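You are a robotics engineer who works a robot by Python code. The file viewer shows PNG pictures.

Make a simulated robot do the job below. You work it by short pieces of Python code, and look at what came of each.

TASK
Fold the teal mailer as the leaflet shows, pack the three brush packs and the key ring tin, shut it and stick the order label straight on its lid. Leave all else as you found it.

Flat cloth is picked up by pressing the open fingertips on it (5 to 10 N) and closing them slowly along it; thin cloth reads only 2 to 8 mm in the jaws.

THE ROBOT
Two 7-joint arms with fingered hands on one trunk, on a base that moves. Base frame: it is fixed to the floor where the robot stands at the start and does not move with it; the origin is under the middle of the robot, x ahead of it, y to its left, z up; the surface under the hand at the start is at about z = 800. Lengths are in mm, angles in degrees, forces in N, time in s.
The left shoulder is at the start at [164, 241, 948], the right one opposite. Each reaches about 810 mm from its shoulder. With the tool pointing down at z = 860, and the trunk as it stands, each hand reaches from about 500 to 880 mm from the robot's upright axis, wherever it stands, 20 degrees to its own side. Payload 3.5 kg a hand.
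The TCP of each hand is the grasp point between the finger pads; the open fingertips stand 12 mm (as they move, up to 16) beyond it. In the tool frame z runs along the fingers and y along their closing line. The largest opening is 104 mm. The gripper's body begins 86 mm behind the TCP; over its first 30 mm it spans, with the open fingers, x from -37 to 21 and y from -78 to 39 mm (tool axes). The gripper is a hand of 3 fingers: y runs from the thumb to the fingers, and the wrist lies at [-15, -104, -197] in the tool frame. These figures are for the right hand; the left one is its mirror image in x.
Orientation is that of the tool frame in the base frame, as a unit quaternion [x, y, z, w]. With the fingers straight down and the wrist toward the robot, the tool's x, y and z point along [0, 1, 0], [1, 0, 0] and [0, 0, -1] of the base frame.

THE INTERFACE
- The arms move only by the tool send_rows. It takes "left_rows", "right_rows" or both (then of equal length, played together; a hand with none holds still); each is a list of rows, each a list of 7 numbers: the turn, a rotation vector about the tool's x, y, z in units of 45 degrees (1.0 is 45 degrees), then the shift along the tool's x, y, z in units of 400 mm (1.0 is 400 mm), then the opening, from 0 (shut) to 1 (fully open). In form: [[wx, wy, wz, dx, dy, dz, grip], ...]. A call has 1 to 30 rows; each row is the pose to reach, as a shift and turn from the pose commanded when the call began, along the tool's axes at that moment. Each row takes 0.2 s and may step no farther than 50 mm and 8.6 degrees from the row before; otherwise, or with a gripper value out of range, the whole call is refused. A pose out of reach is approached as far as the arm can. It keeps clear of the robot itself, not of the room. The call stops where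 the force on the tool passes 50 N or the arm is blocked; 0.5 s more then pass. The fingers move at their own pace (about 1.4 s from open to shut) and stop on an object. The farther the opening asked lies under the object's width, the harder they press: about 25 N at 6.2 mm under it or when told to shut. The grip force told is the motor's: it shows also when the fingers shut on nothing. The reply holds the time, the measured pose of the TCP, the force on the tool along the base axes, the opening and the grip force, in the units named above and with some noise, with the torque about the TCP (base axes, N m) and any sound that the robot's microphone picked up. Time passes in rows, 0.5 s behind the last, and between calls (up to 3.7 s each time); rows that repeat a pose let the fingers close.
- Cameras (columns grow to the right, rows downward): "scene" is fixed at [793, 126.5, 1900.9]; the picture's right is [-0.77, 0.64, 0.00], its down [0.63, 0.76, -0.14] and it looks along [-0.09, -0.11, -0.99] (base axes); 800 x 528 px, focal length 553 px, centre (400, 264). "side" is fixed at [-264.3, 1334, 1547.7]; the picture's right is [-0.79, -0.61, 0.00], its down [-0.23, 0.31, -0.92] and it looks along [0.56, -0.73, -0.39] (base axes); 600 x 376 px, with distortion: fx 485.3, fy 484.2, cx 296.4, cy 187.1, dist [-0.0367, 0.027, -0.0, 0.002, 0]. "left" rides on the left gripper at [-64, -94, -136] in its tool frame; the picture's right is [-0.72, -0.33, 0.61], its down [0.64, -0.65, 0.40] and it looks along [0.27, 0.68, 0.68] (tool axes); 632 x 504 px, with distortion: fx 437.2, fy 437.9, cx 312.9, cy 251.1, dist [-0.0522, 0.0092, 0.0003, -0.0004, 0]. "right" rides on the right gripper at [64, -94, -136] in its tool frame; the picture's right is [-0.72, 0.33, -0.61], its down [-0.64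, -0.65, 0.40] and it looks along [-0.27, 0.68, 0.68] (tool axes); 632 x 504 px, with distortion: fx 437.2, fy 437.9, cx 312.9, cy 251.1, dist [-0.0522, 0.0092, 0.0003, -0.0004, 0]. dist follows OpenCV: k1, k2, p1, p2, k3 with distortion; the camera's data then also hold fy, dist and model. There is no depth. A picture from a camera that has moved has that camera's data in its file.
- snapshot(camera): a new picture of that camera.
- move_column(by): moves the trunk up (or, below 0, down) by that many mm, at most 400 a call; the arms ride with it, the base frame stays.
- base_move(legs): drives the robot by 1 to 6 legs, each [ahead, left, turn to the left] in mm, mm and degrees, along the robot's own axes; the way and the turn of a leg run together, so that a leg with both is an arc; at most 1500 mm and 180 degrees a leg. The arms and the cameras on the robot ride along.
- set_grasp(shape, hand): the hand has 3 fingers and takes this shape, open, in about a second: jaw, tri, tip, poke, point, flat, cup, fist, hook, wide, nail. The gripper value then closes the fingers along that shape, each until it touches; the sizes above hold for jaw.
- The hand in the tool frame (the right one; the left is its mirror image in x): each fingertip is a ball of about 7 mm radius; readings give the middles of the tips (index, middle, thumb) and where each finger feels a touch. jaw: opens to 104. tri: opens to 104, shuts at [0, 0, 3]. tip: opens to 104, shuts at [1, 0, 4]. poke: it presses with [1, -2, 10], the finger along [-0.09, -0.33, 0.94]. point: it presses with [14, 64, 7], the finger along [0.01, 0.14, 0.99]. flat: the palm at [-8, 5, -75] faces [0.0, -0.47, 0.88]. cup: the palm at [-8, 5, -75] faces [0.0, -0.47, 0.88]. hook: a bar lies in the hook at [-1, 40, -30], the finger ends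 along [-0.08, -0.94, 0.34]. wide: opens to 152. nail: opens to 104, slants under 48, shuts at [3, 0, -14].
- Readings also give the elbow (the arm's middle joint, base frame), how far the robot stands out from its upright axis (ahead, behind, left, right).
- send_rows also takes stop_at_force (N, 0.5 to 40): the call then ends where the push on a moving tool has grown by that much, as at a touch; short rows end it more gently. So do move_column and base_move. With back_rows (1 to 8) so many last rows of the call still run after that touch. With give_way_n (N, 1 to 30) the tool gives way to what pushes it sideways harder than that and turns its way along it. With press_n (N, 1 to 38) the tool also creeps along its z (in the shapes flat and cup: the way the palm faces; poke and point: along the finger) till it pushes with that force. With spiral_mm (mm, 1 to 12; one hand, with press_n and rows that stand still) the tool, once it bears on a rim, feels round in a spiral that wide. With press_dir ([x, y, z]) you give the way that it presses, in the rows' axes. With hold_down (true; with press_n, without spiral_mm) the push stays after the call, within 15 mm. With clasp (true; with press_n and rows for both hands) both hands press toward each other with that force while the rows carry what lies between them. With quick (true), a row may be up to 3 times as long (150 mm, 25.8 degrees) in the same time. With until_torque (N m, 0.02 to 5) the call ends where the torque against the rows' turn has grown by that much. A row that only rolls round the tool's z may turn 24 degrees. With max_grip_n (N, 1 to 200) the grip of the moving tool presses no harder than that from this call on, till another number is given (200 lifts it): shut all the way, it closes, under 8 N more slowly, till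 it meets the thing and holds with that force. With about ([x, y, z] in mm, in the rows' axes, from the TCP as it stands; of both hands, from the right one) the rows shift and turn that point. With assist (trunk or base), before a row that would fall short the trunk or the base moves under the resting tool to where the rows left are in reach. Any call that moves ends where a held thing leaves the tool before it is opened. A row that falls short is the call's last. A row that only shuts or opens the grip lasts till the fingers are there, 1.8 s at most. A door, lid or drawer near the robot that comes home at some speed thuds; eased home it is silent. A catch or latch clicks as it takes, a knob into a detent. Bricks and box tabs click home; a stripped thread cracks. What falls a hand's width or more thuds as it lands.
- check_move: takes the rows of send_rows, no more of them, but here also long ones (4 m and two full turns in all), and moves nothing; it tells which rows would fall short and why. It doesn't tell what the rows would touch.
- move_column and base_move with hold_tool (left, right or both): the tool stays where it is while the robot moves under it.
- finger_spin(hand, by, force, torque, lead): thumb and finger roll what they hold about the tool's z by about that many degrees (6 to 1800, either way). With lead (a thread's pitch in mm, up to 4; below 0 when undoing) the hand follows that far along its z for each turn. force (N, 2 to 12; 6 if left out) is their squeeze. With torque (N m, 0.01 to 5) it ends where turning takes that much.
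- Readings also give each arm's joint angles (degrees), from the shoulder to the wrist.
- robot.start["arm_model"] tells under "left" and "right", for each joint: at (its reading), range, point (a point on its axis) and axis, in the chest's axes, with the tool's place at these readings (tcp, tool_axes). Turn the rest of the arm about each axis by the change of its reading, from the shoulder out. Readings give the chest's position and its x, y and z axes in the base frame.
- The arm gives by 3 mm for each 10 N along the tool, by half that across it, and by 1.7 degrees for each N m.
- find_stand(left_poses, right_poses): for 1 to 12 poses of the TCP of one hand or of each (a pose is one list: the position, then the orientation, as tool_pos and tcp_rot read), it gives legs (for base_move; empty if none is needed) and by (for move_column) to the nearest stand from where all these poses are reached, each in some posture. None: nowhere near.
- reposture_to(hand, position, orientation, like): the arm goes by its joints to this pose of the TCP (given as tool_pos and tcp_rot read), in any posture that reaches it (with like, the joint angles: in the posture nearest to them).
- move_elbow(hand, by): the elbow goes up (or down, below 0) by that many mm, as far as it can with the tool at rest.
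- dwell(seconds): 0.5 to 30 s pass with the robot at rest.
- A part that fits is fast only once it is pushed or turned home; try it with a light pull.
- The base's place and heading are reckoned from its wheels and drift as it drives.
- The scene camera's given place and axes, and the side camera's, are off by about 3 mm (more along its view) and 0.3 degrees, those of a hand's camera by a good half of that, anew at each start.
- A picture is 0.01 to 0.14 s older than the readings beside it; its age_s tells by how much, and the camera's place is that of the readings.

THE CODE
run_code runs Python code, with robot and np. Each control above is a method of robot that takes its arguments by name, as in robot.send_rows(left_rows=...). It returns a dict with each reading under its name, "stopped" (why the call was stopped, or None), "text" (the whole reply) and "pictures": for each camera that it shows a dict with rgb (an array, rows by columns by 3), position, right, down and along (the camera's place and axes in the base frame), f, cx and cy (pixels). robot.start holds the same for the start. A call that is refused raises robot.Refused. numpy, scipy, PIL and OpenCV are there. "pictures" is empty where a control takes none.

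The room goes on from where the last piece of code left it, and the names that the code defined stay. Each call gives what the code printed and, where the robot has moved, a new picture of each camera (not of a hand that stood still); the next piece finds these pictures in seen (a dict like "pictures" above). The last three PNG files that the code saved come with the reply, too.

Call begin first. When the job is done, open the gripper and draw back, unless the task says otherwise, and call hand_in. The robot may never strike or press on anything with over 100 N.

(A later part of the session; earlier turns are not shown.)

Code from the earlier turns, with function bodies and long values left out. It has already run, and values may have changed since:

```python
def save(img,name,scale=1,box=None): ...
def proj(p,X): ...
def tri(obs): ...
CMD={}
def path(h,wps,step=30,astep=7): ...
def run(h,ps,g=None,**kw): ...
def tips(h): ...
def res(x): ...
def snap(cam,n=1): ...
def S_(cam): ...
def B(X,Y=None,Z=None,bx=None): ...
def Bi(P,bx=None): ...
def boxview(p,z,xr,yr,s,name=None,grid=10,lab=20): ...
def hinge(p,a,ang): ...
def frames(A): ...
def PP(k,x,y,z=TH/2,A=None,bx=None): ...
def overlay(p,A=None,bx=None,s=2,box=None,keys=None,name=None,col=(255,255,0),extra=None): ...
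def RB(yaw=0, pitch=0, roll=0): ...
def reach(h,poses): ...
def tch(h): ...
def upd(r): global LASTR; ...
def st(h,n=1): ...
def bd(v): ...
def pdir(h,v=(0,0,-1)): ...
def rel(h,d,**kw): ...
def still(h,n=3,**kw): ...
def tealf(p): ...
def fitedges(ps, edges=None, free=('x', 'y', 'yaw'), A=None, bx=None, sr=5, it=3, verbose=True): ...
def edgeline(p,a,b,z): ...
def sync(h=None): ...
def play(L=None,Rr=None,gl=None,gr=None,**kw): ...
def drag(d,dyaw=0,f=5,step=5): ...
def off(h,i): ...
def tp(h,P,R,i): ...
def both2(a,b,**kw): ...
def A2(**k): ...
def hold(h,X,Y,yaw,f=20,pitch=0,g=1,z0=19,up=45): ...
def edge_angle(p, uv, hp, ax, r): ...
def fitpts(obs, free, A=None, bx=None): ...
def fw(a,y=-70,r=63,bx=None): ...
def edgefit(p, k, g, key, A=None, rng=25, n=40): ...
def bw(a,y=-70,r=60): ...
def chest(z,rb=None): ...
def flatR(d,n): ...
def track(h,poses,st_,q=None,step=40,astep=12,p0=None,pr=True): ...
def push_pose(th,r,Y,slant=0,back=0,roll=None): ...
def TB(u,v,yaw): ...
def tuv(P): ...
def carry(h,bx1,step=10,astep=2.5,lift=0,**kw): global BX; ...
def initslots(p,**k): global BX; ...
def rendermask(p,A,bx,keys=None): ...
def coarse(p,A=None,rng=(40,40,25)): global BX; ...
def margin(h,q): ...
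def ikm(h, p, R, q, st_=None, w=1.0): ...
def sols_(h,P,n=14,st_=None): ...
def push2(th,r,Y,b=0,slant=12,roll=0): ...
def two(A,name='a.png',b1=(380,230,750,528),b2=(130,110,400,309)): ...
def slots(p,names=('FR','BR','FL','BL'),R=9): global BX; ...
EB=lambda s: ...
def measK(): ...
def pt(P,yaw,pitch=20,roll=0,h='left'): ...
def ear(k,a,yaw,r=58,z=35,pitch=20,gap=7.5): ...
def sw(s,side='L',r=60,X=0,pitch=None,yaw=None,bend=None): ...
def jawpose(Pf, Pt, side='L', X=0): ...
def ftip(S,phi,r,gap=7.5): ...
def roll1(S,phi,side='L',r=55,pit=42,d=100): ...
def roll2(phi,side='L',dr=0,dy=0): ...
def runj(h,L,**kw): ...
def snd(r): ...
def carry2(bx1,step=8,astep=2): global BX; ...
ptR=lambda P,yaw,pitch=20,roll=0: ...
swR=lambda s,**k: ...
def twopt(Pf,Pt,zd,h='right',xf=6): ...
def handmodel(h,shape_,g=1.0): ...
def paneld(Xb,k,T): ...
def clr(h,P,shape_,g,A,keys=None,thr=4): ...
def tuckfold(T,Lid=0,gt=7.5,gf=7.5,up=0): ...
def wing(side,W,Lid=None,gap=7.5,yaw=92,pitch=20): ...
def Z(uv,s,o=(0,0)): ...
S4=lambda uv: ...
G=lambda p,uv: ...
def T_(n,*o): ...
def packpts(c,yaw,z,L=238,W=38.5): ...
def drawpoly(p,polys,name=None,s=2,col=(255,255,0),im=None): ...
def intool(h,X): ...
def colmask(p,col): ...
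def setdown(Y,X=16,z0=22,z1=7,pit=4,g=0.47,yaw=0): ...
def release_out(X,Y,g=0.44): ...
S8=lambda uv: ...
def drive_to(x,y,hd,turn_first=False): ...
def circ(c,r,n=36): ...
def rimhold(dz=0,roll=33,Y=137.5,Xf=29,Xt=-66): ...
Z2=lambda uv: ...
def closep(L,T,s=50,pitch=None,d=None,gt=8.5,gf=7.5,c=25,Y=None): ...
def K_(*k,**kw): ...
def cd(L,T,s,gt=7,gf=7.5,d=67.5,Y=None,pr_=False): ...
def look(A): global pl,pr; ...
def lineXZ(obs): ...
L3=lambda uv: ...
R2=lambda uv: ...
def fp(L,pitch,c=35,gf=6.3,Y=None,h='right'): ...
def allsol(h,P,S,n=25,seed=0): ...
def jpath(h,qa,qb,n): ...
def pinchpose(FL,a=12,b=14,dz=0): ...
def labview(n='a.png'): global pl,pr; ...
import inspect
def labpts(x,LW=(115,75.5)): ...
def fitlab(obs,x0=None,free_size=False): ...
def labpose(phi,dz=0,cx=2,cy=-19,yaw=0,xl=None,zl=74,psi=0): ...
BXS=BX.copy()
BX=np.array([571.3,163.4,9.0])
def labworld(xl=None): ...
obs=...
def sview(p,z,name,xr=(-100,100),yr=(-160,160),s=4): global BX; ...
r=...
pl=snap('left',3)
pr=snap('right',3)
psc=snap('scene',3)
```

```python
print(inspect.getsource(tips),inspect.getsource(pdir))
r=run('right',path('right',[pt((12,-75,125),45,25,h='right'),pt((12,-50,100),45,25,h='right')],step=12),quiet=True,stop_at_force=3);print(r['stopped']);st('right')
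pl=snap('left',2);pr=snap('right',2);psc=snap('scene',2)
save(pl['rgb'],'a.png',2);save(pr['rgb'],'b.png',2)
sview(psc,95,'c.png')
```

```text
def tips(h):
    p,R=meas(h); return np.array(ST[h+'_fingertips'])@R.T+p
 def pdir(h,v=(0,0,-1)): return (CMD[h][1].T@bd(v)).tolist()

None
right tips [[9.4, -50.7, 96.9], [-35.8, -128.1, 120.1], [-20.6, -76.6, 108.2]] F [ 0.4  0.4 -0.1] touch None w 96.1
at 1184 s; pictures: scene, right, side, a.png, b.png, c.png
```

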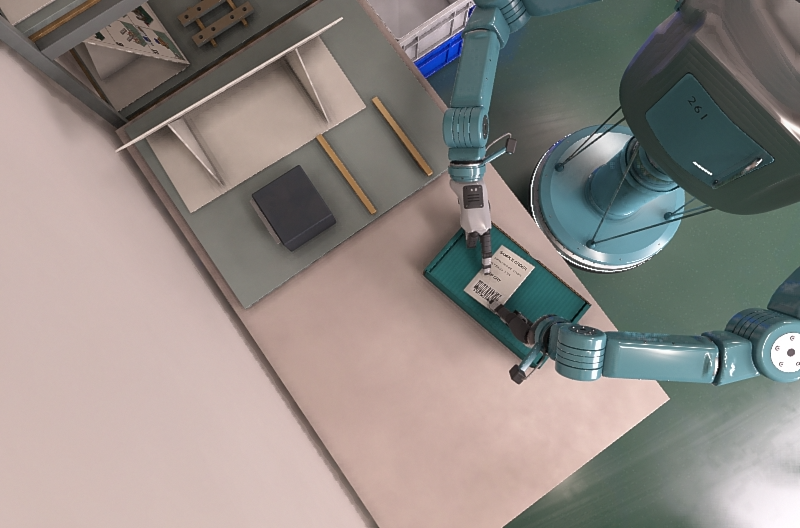

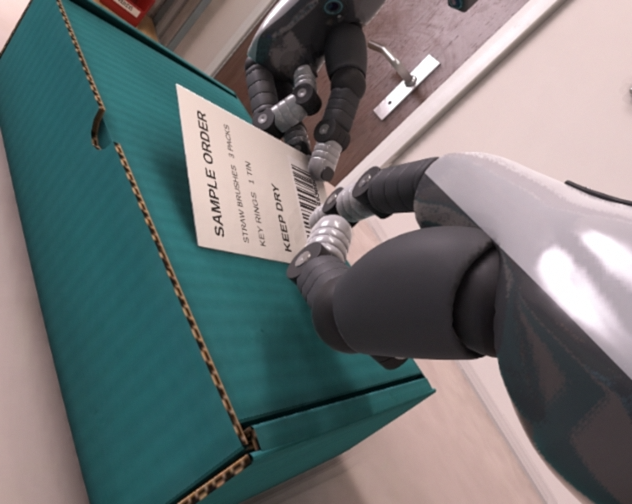

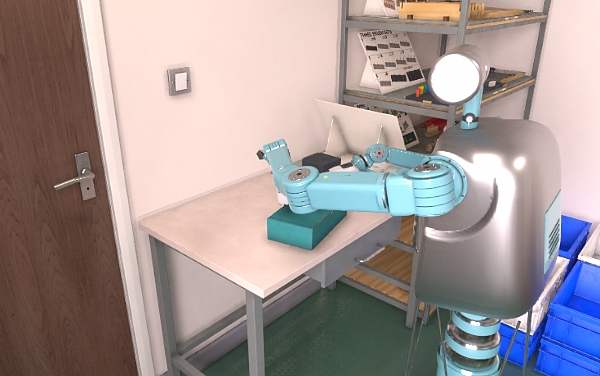

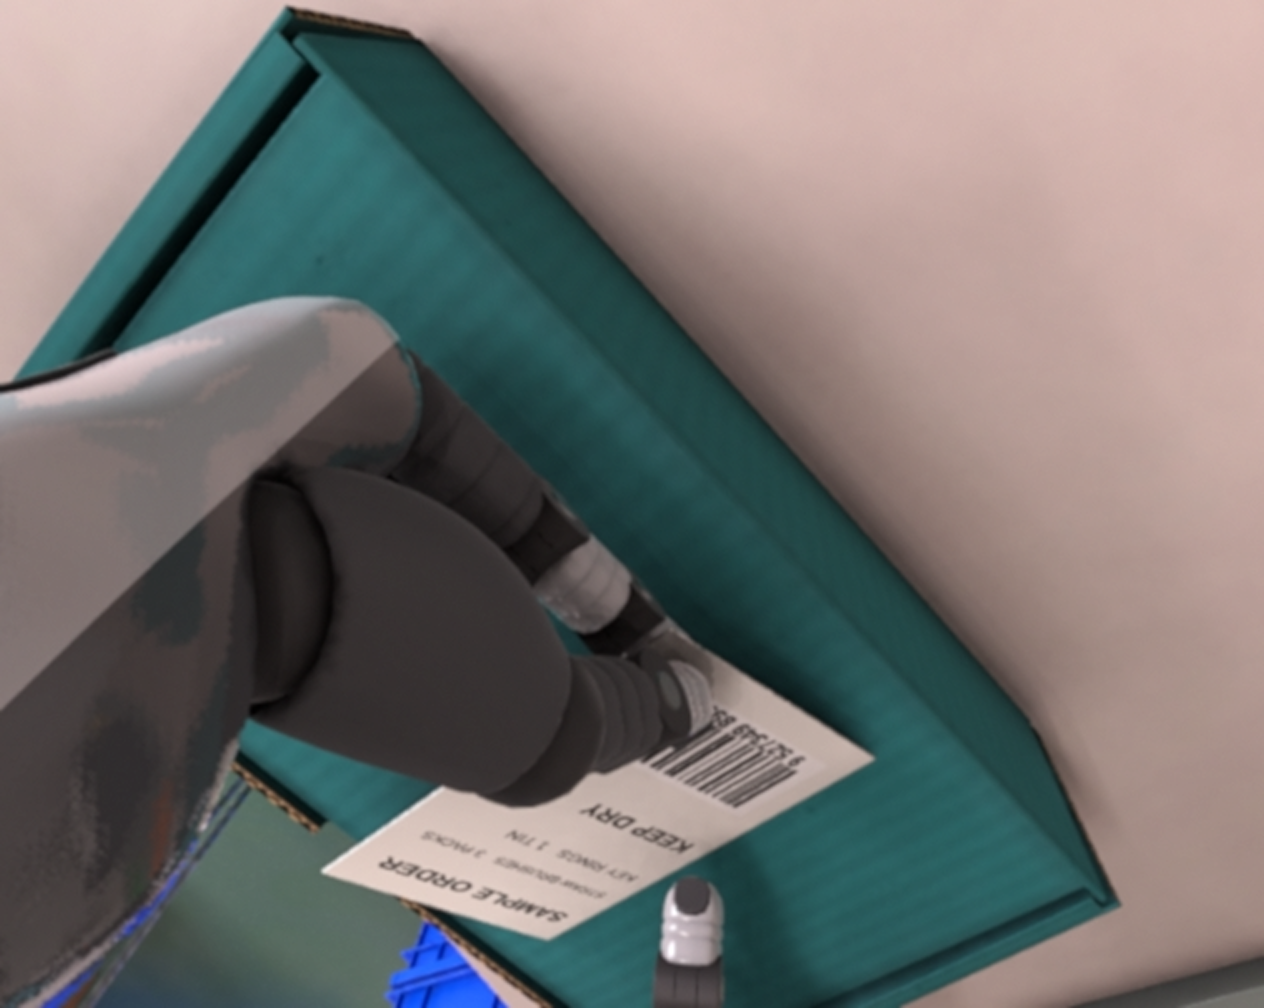

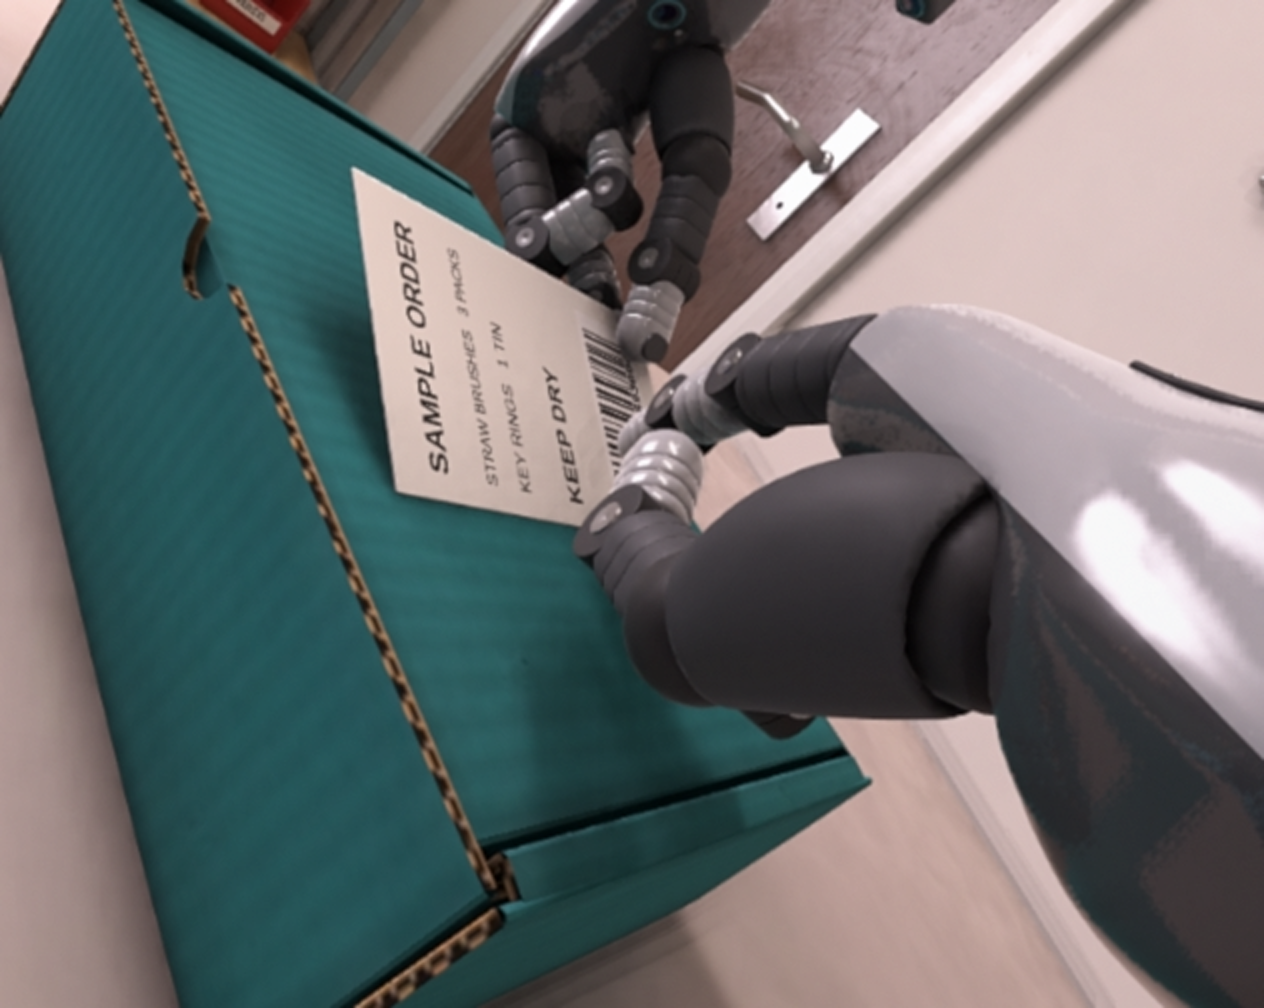

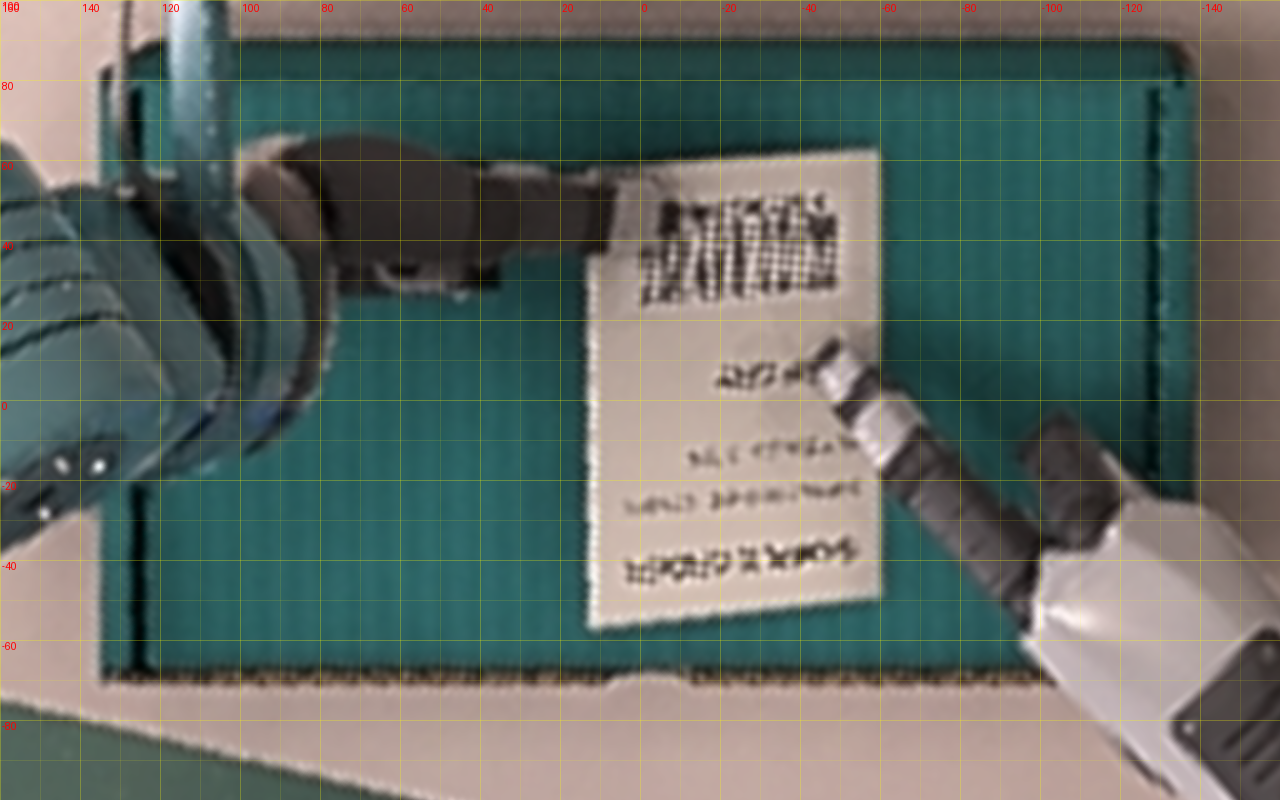

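```python
r=run('right',path('right',[pt((12,-50,100),45,8,h='right')],step=10,astep=4),quiet=True,stop_at_force=3);print(r['stopped']);st('right')
t=Bi(tips('right')[0]); 
r=rel('right',[10-t[0],-51-t[1],88-t[2]],step=3,stop_at_force=2);print(r['stopped']);st('right')
r=still('right',10,press_n=3,press_dir=pdir('right'),hold_down=True);print(r['stopped']);snd(r);st('right');st('left')
pl=snap('left',2);pr=snap('right',2);psc=snap('scene',2)
save(pl['rgb'],'a.png',2);save(pr['rgb'],'b.png',2)
sview(psc,74,'c.png')
```

```text
None
right tips [[9.6, -53.5, 99.7], [-28.3, -123.6, 146.8], [-16.8, -75.9, 121.8]] F [ 0.1 -0.   0.7] touch None w 96.1
None
right tips [[9.7, -51.2, 86.9], [-28.1, -121.5, 133.9], [-16.8, -73.8, 109.0]] F [0.3 0.2 0.2] touch None w 96.1
None
right tips [[10.0, -48.3, 85.1], [-27.7, -119.4, 131.1], [-16.2, -71.6, 106.4]] F [-0.5 -0.7  2. ] touch [[18.3, 68.7, 4.6], None, None] w 0.0
left tips [[48.4, 3.8, 92.7], [41.9, 54.1, 133.0], [49.0, 0.1, 102.2]] F [ 0.2  0.2 -0.6] touch [[-1.1, 0.9, 4.9], None, [-0.4, 0.7, 3.8]] w 0.2
at 1189 s; pictures: scene, right, side, a.png, b.png, c.png
```

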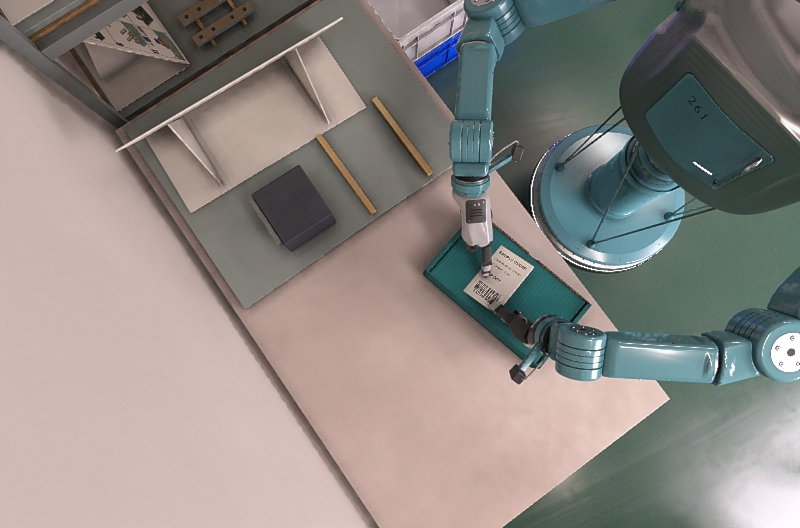

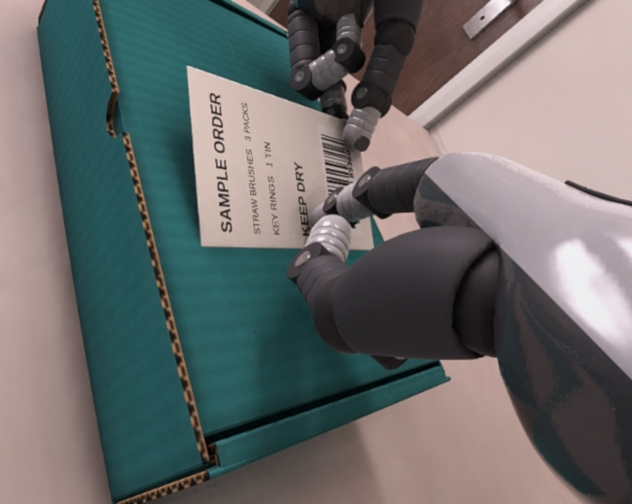

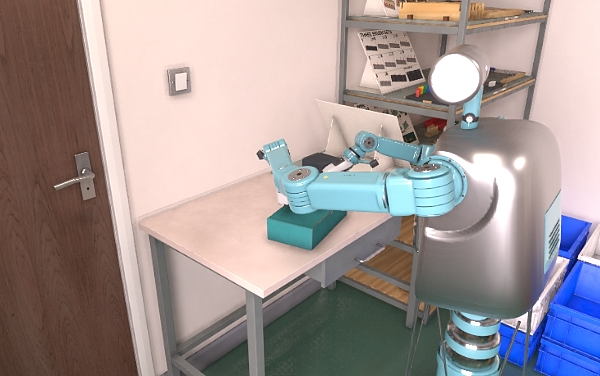

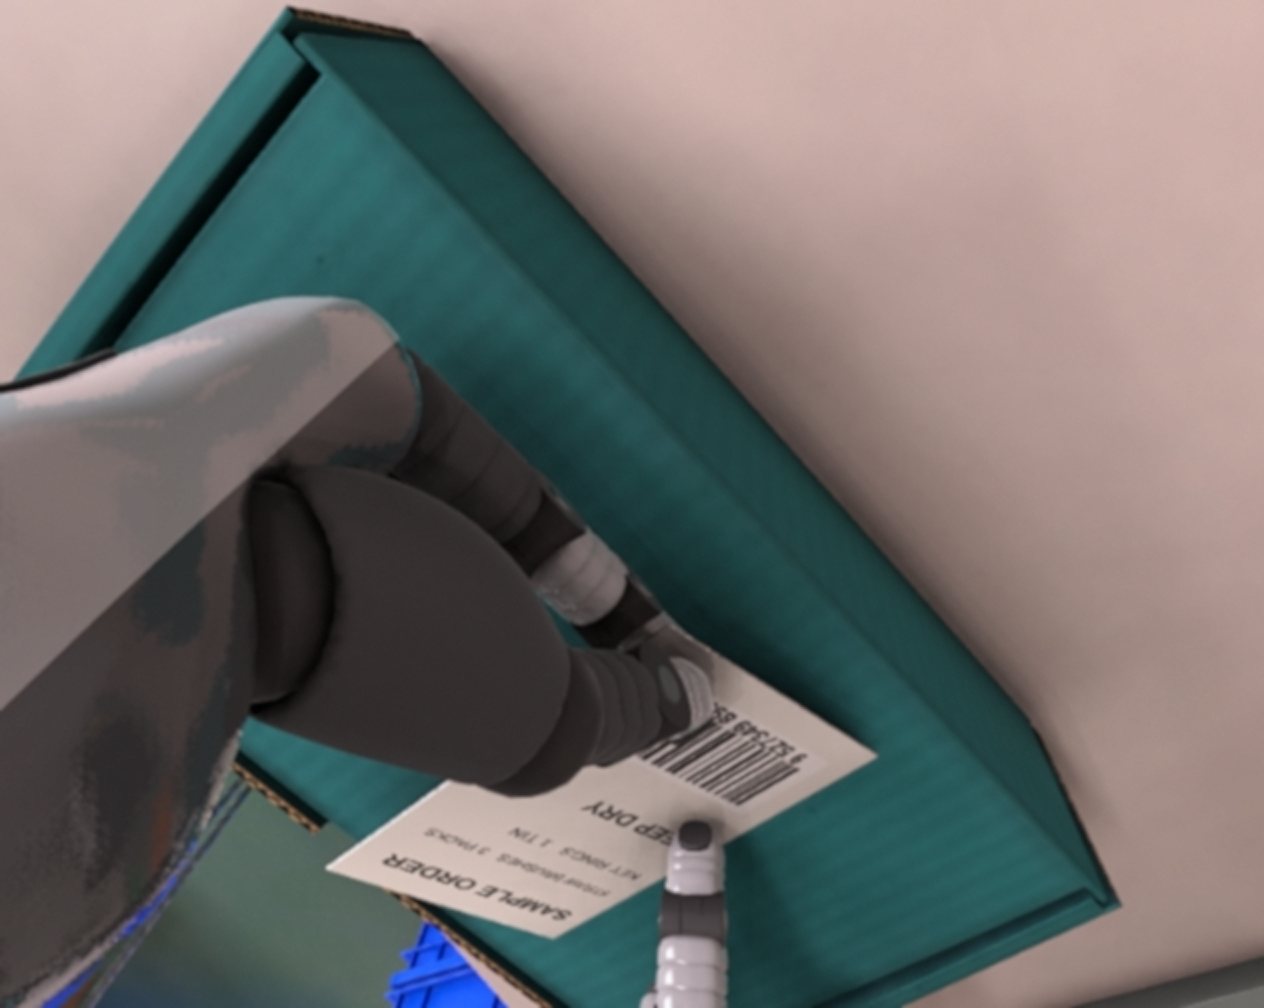

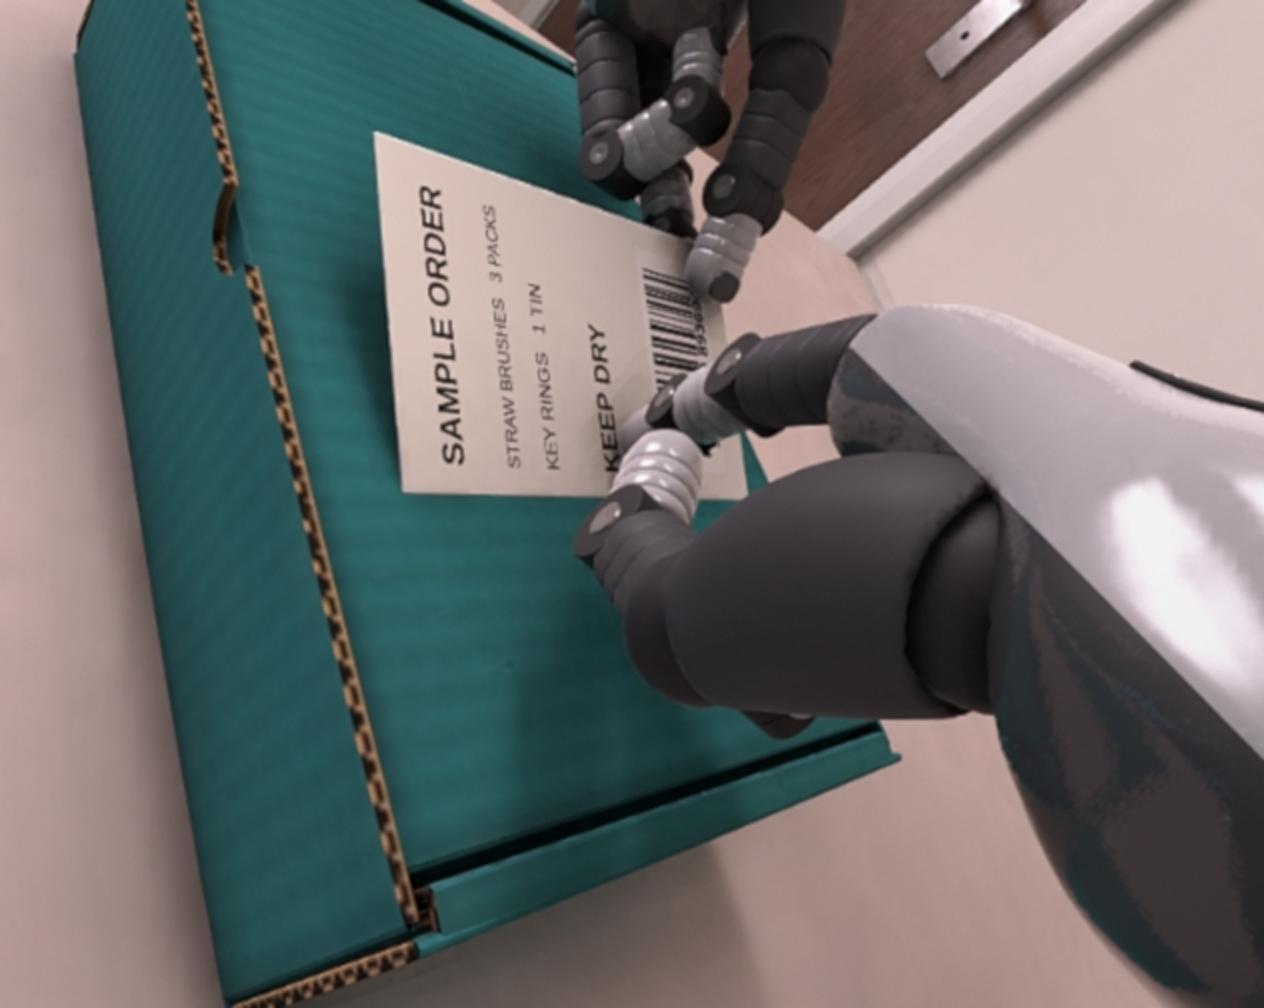

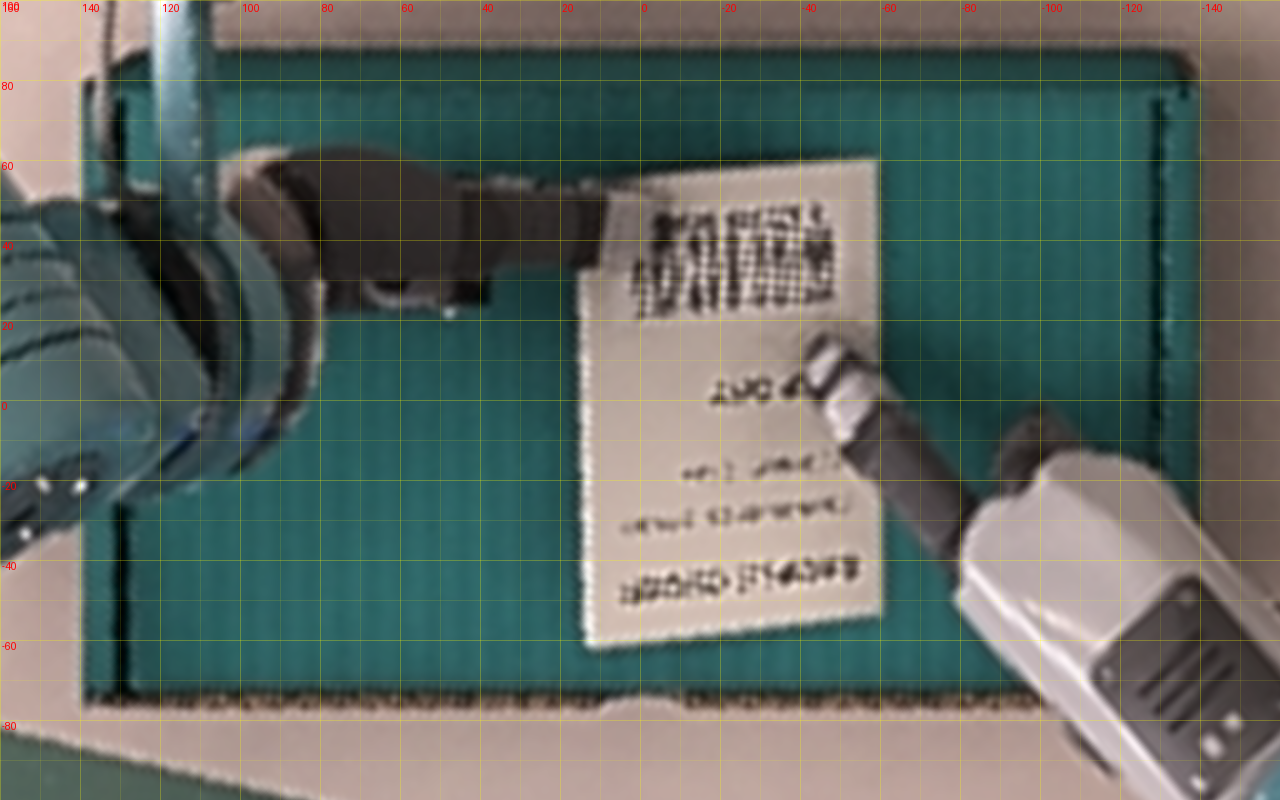

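```python
r=run('left',[CMD['left']]*3,0.08,quiet=True);print(r['stopped']);snd(r);st('left');st('right')
psc1=snap('scene',1);pr1=snap('right',1)
r=rel('left',[0,10,0],step=2.5,stop_at_force=4);print(r['stopped']);snd(r);st('left');st('right')
pl=snap('left',2);pr=snap('right',2);psc=snap('scene',2)
save(pr1['rgb'],'a.png',2);save(pr['rgb'],'b.png',2)
sview(psc,74,'c.png')
```

```text
None
left tips [[48.1, 7.6, 87.3], [42.6, 43.3, 128.1], [50.1, -3.4, 108.5]] F [ 0.3  0.3 -0.7] touch [[-0.4, 6.1, 2.2], None, None] w 10.4
right tips [[10.5, -49.8, 83.1], [-26.4, -119.8, 129.8], [-15.0, -72.0, 105.1]] F [ 0.  -0.2  2.1] touch [[17.5, 66.7, 5.0], None, None] w 95.9
None
left tips [[47.3, 17.3, 87.5], [41.6, 53.9, 127.8], [49.2, 7.2, 108.2]] F [ 0.6  0.3 -1.5] touch [[0.0, 5.0, 2.9], None, None] w 8.2
right tips [[10.3, -49.8, 82.7], [-26.5, -119.9, 129.4], [-15.1, -72.1, 104.7]] F [ 0.3 -1.5  3.3] touch [[18.4, 67.1, 5.1], None, None] w 95.9
at 1193 s; pictures: scene, right, left, side, a.png, b.png, c.png
```

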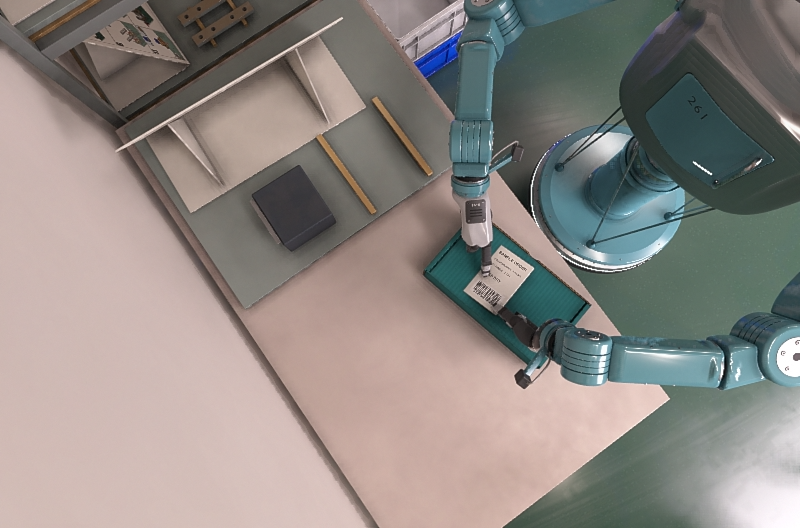

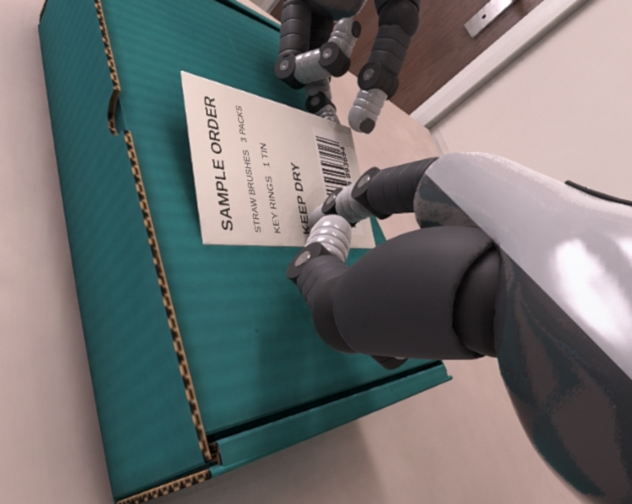

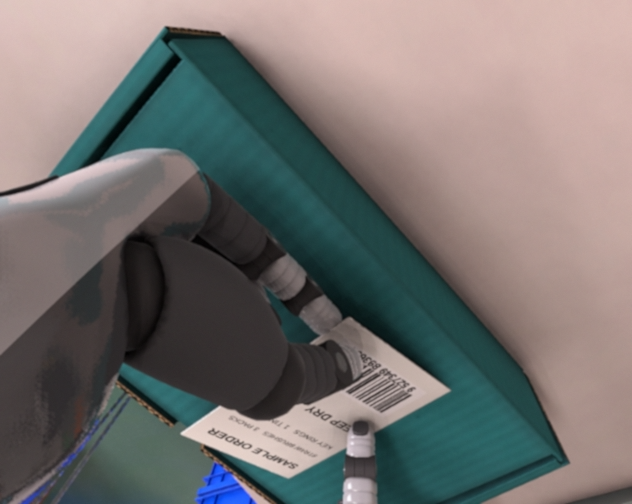

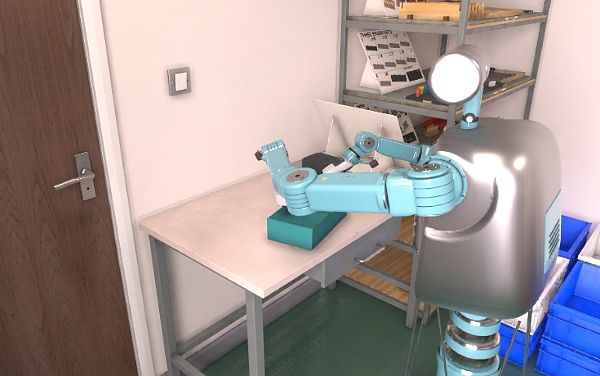

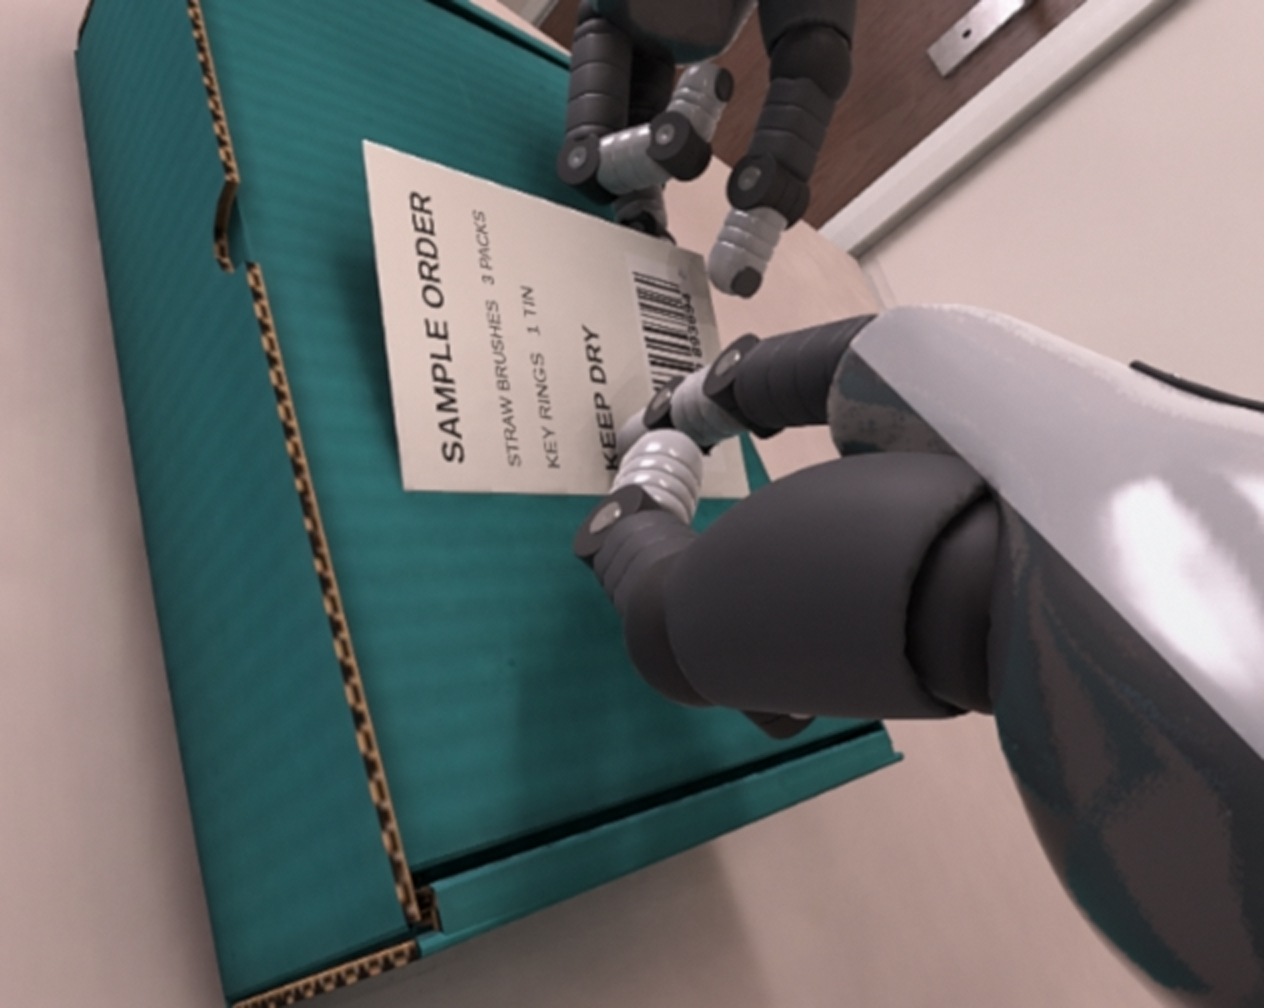

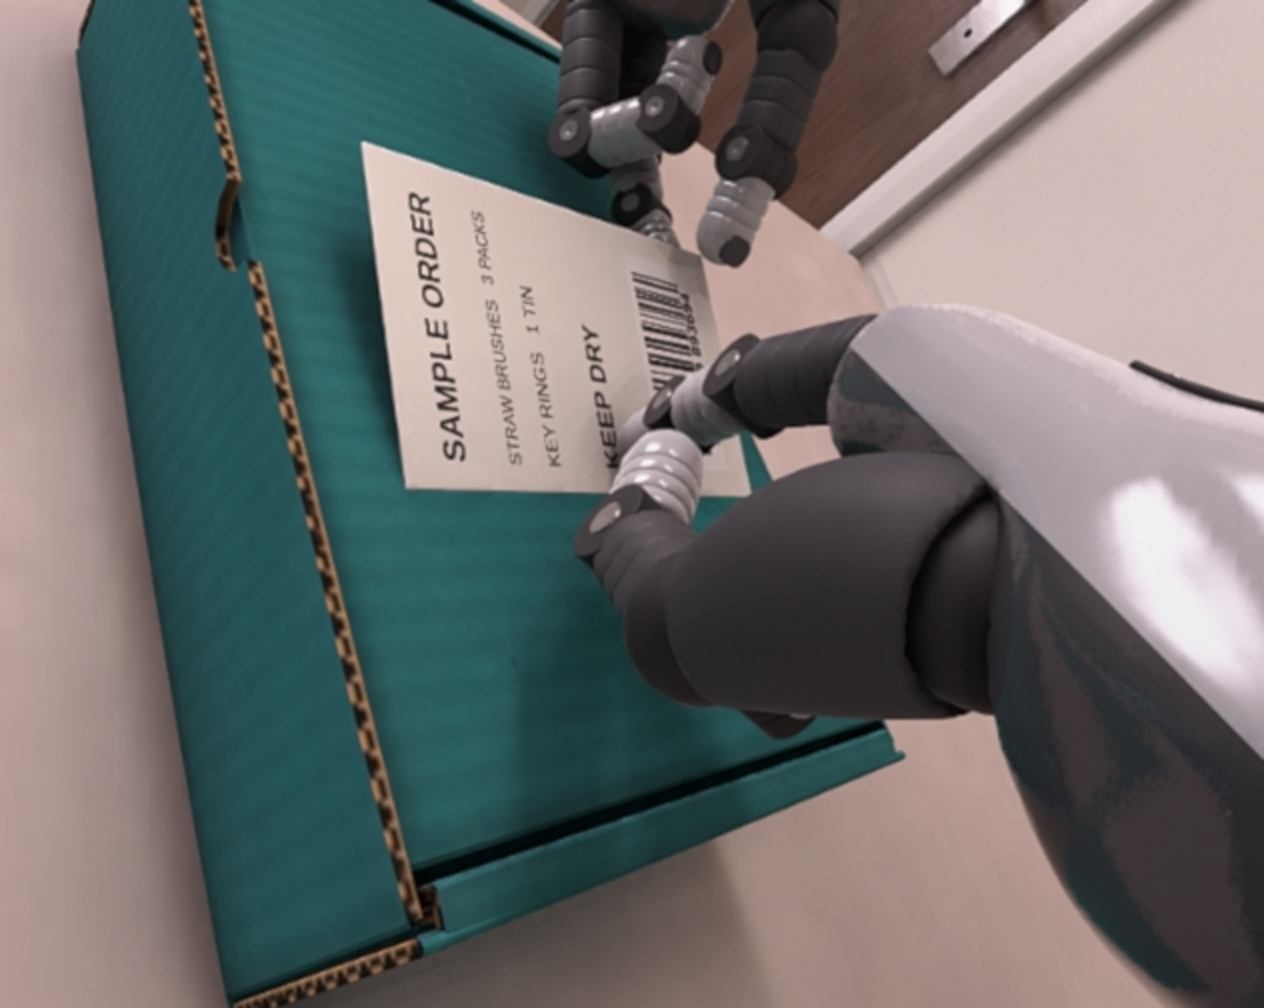

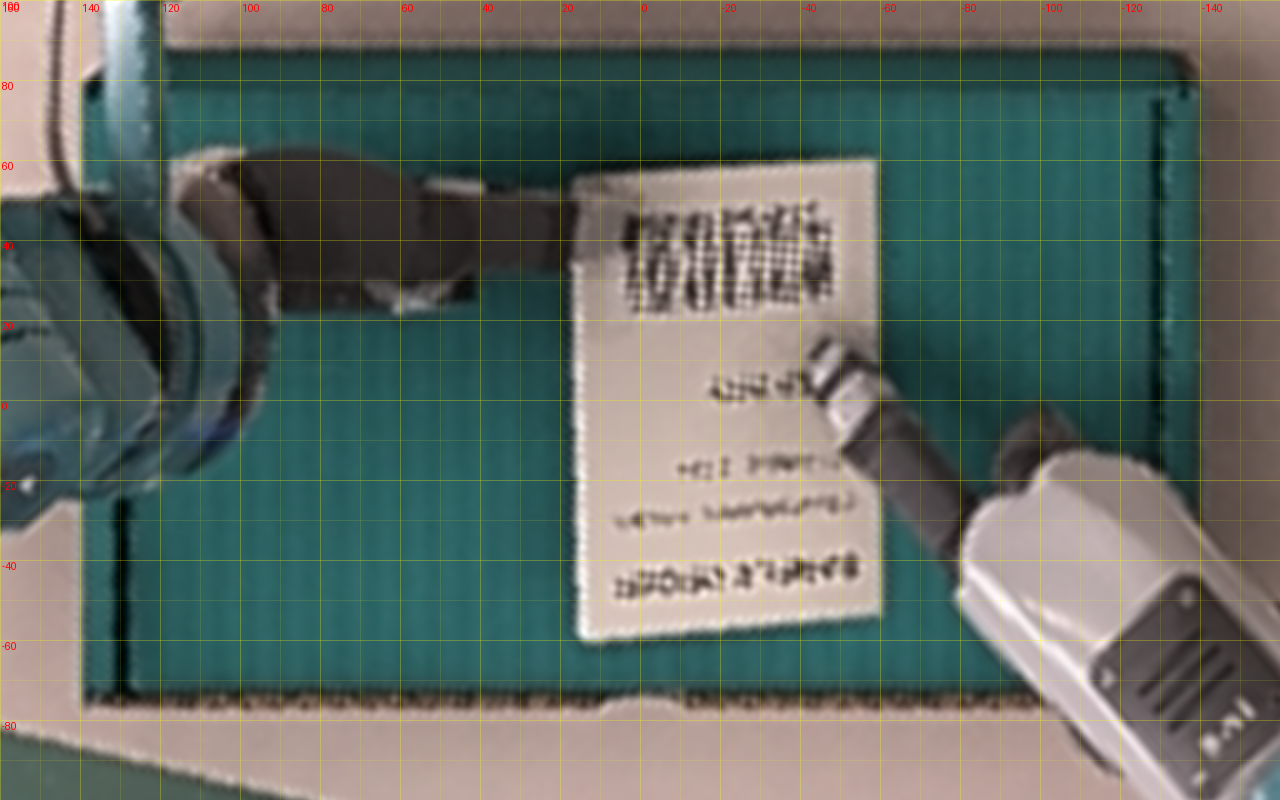

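```python
r=rel('left',[0,14,-1],step=1.5,stop_at_force=4);print(r['stopped']);snd(r);st('left');st('right')
r=rel('left',[0,15,15],step=5,stop_at_force=4);print(r['stopped']);snd(r);st('left');st('right')
pl=snap('left',2);pr=snap('right',2);psc=snap('scene',3)
save(pl['rgb'],'a.png',2);save(pr['rgb'],'b.png',2)
sview(psc,74,'c.png')
```

```text
None
left tips [[48.2, 30.1, 86.2], [42.6, 66.7, 126.5], [50.1, 20.0, 106.9]] F [-0.8  0.3  0. ] touch None w 7.9
right tips [[10.5, -49.4, 78.7], [-27.2, -120.6, 124.8], [-15.8, -72.7, 100.1]] F [0.3 0.2 3. ] touch [[12.9, 61.7, 4.9], None, None] w 0.2
None
left tips [[48.4, 46.2, 102.4], [42.8, 82.8, 142.7], [50.3, 36.1, 123.1]] F [ 0.1 -0.7  1.1] touch None w 7.9
right tips [[10.6, -49.3, 78.6], [-27.1, -120.6, 124.7], [-15.7, -72.7, 100.0]] F [1.3 0.1 3.4] touch [[14.8, 61.5, 5.3], None, None] w 95.8
at 1197 s; pictures: scene, right, left, side, a.png, b.png, c.png
```

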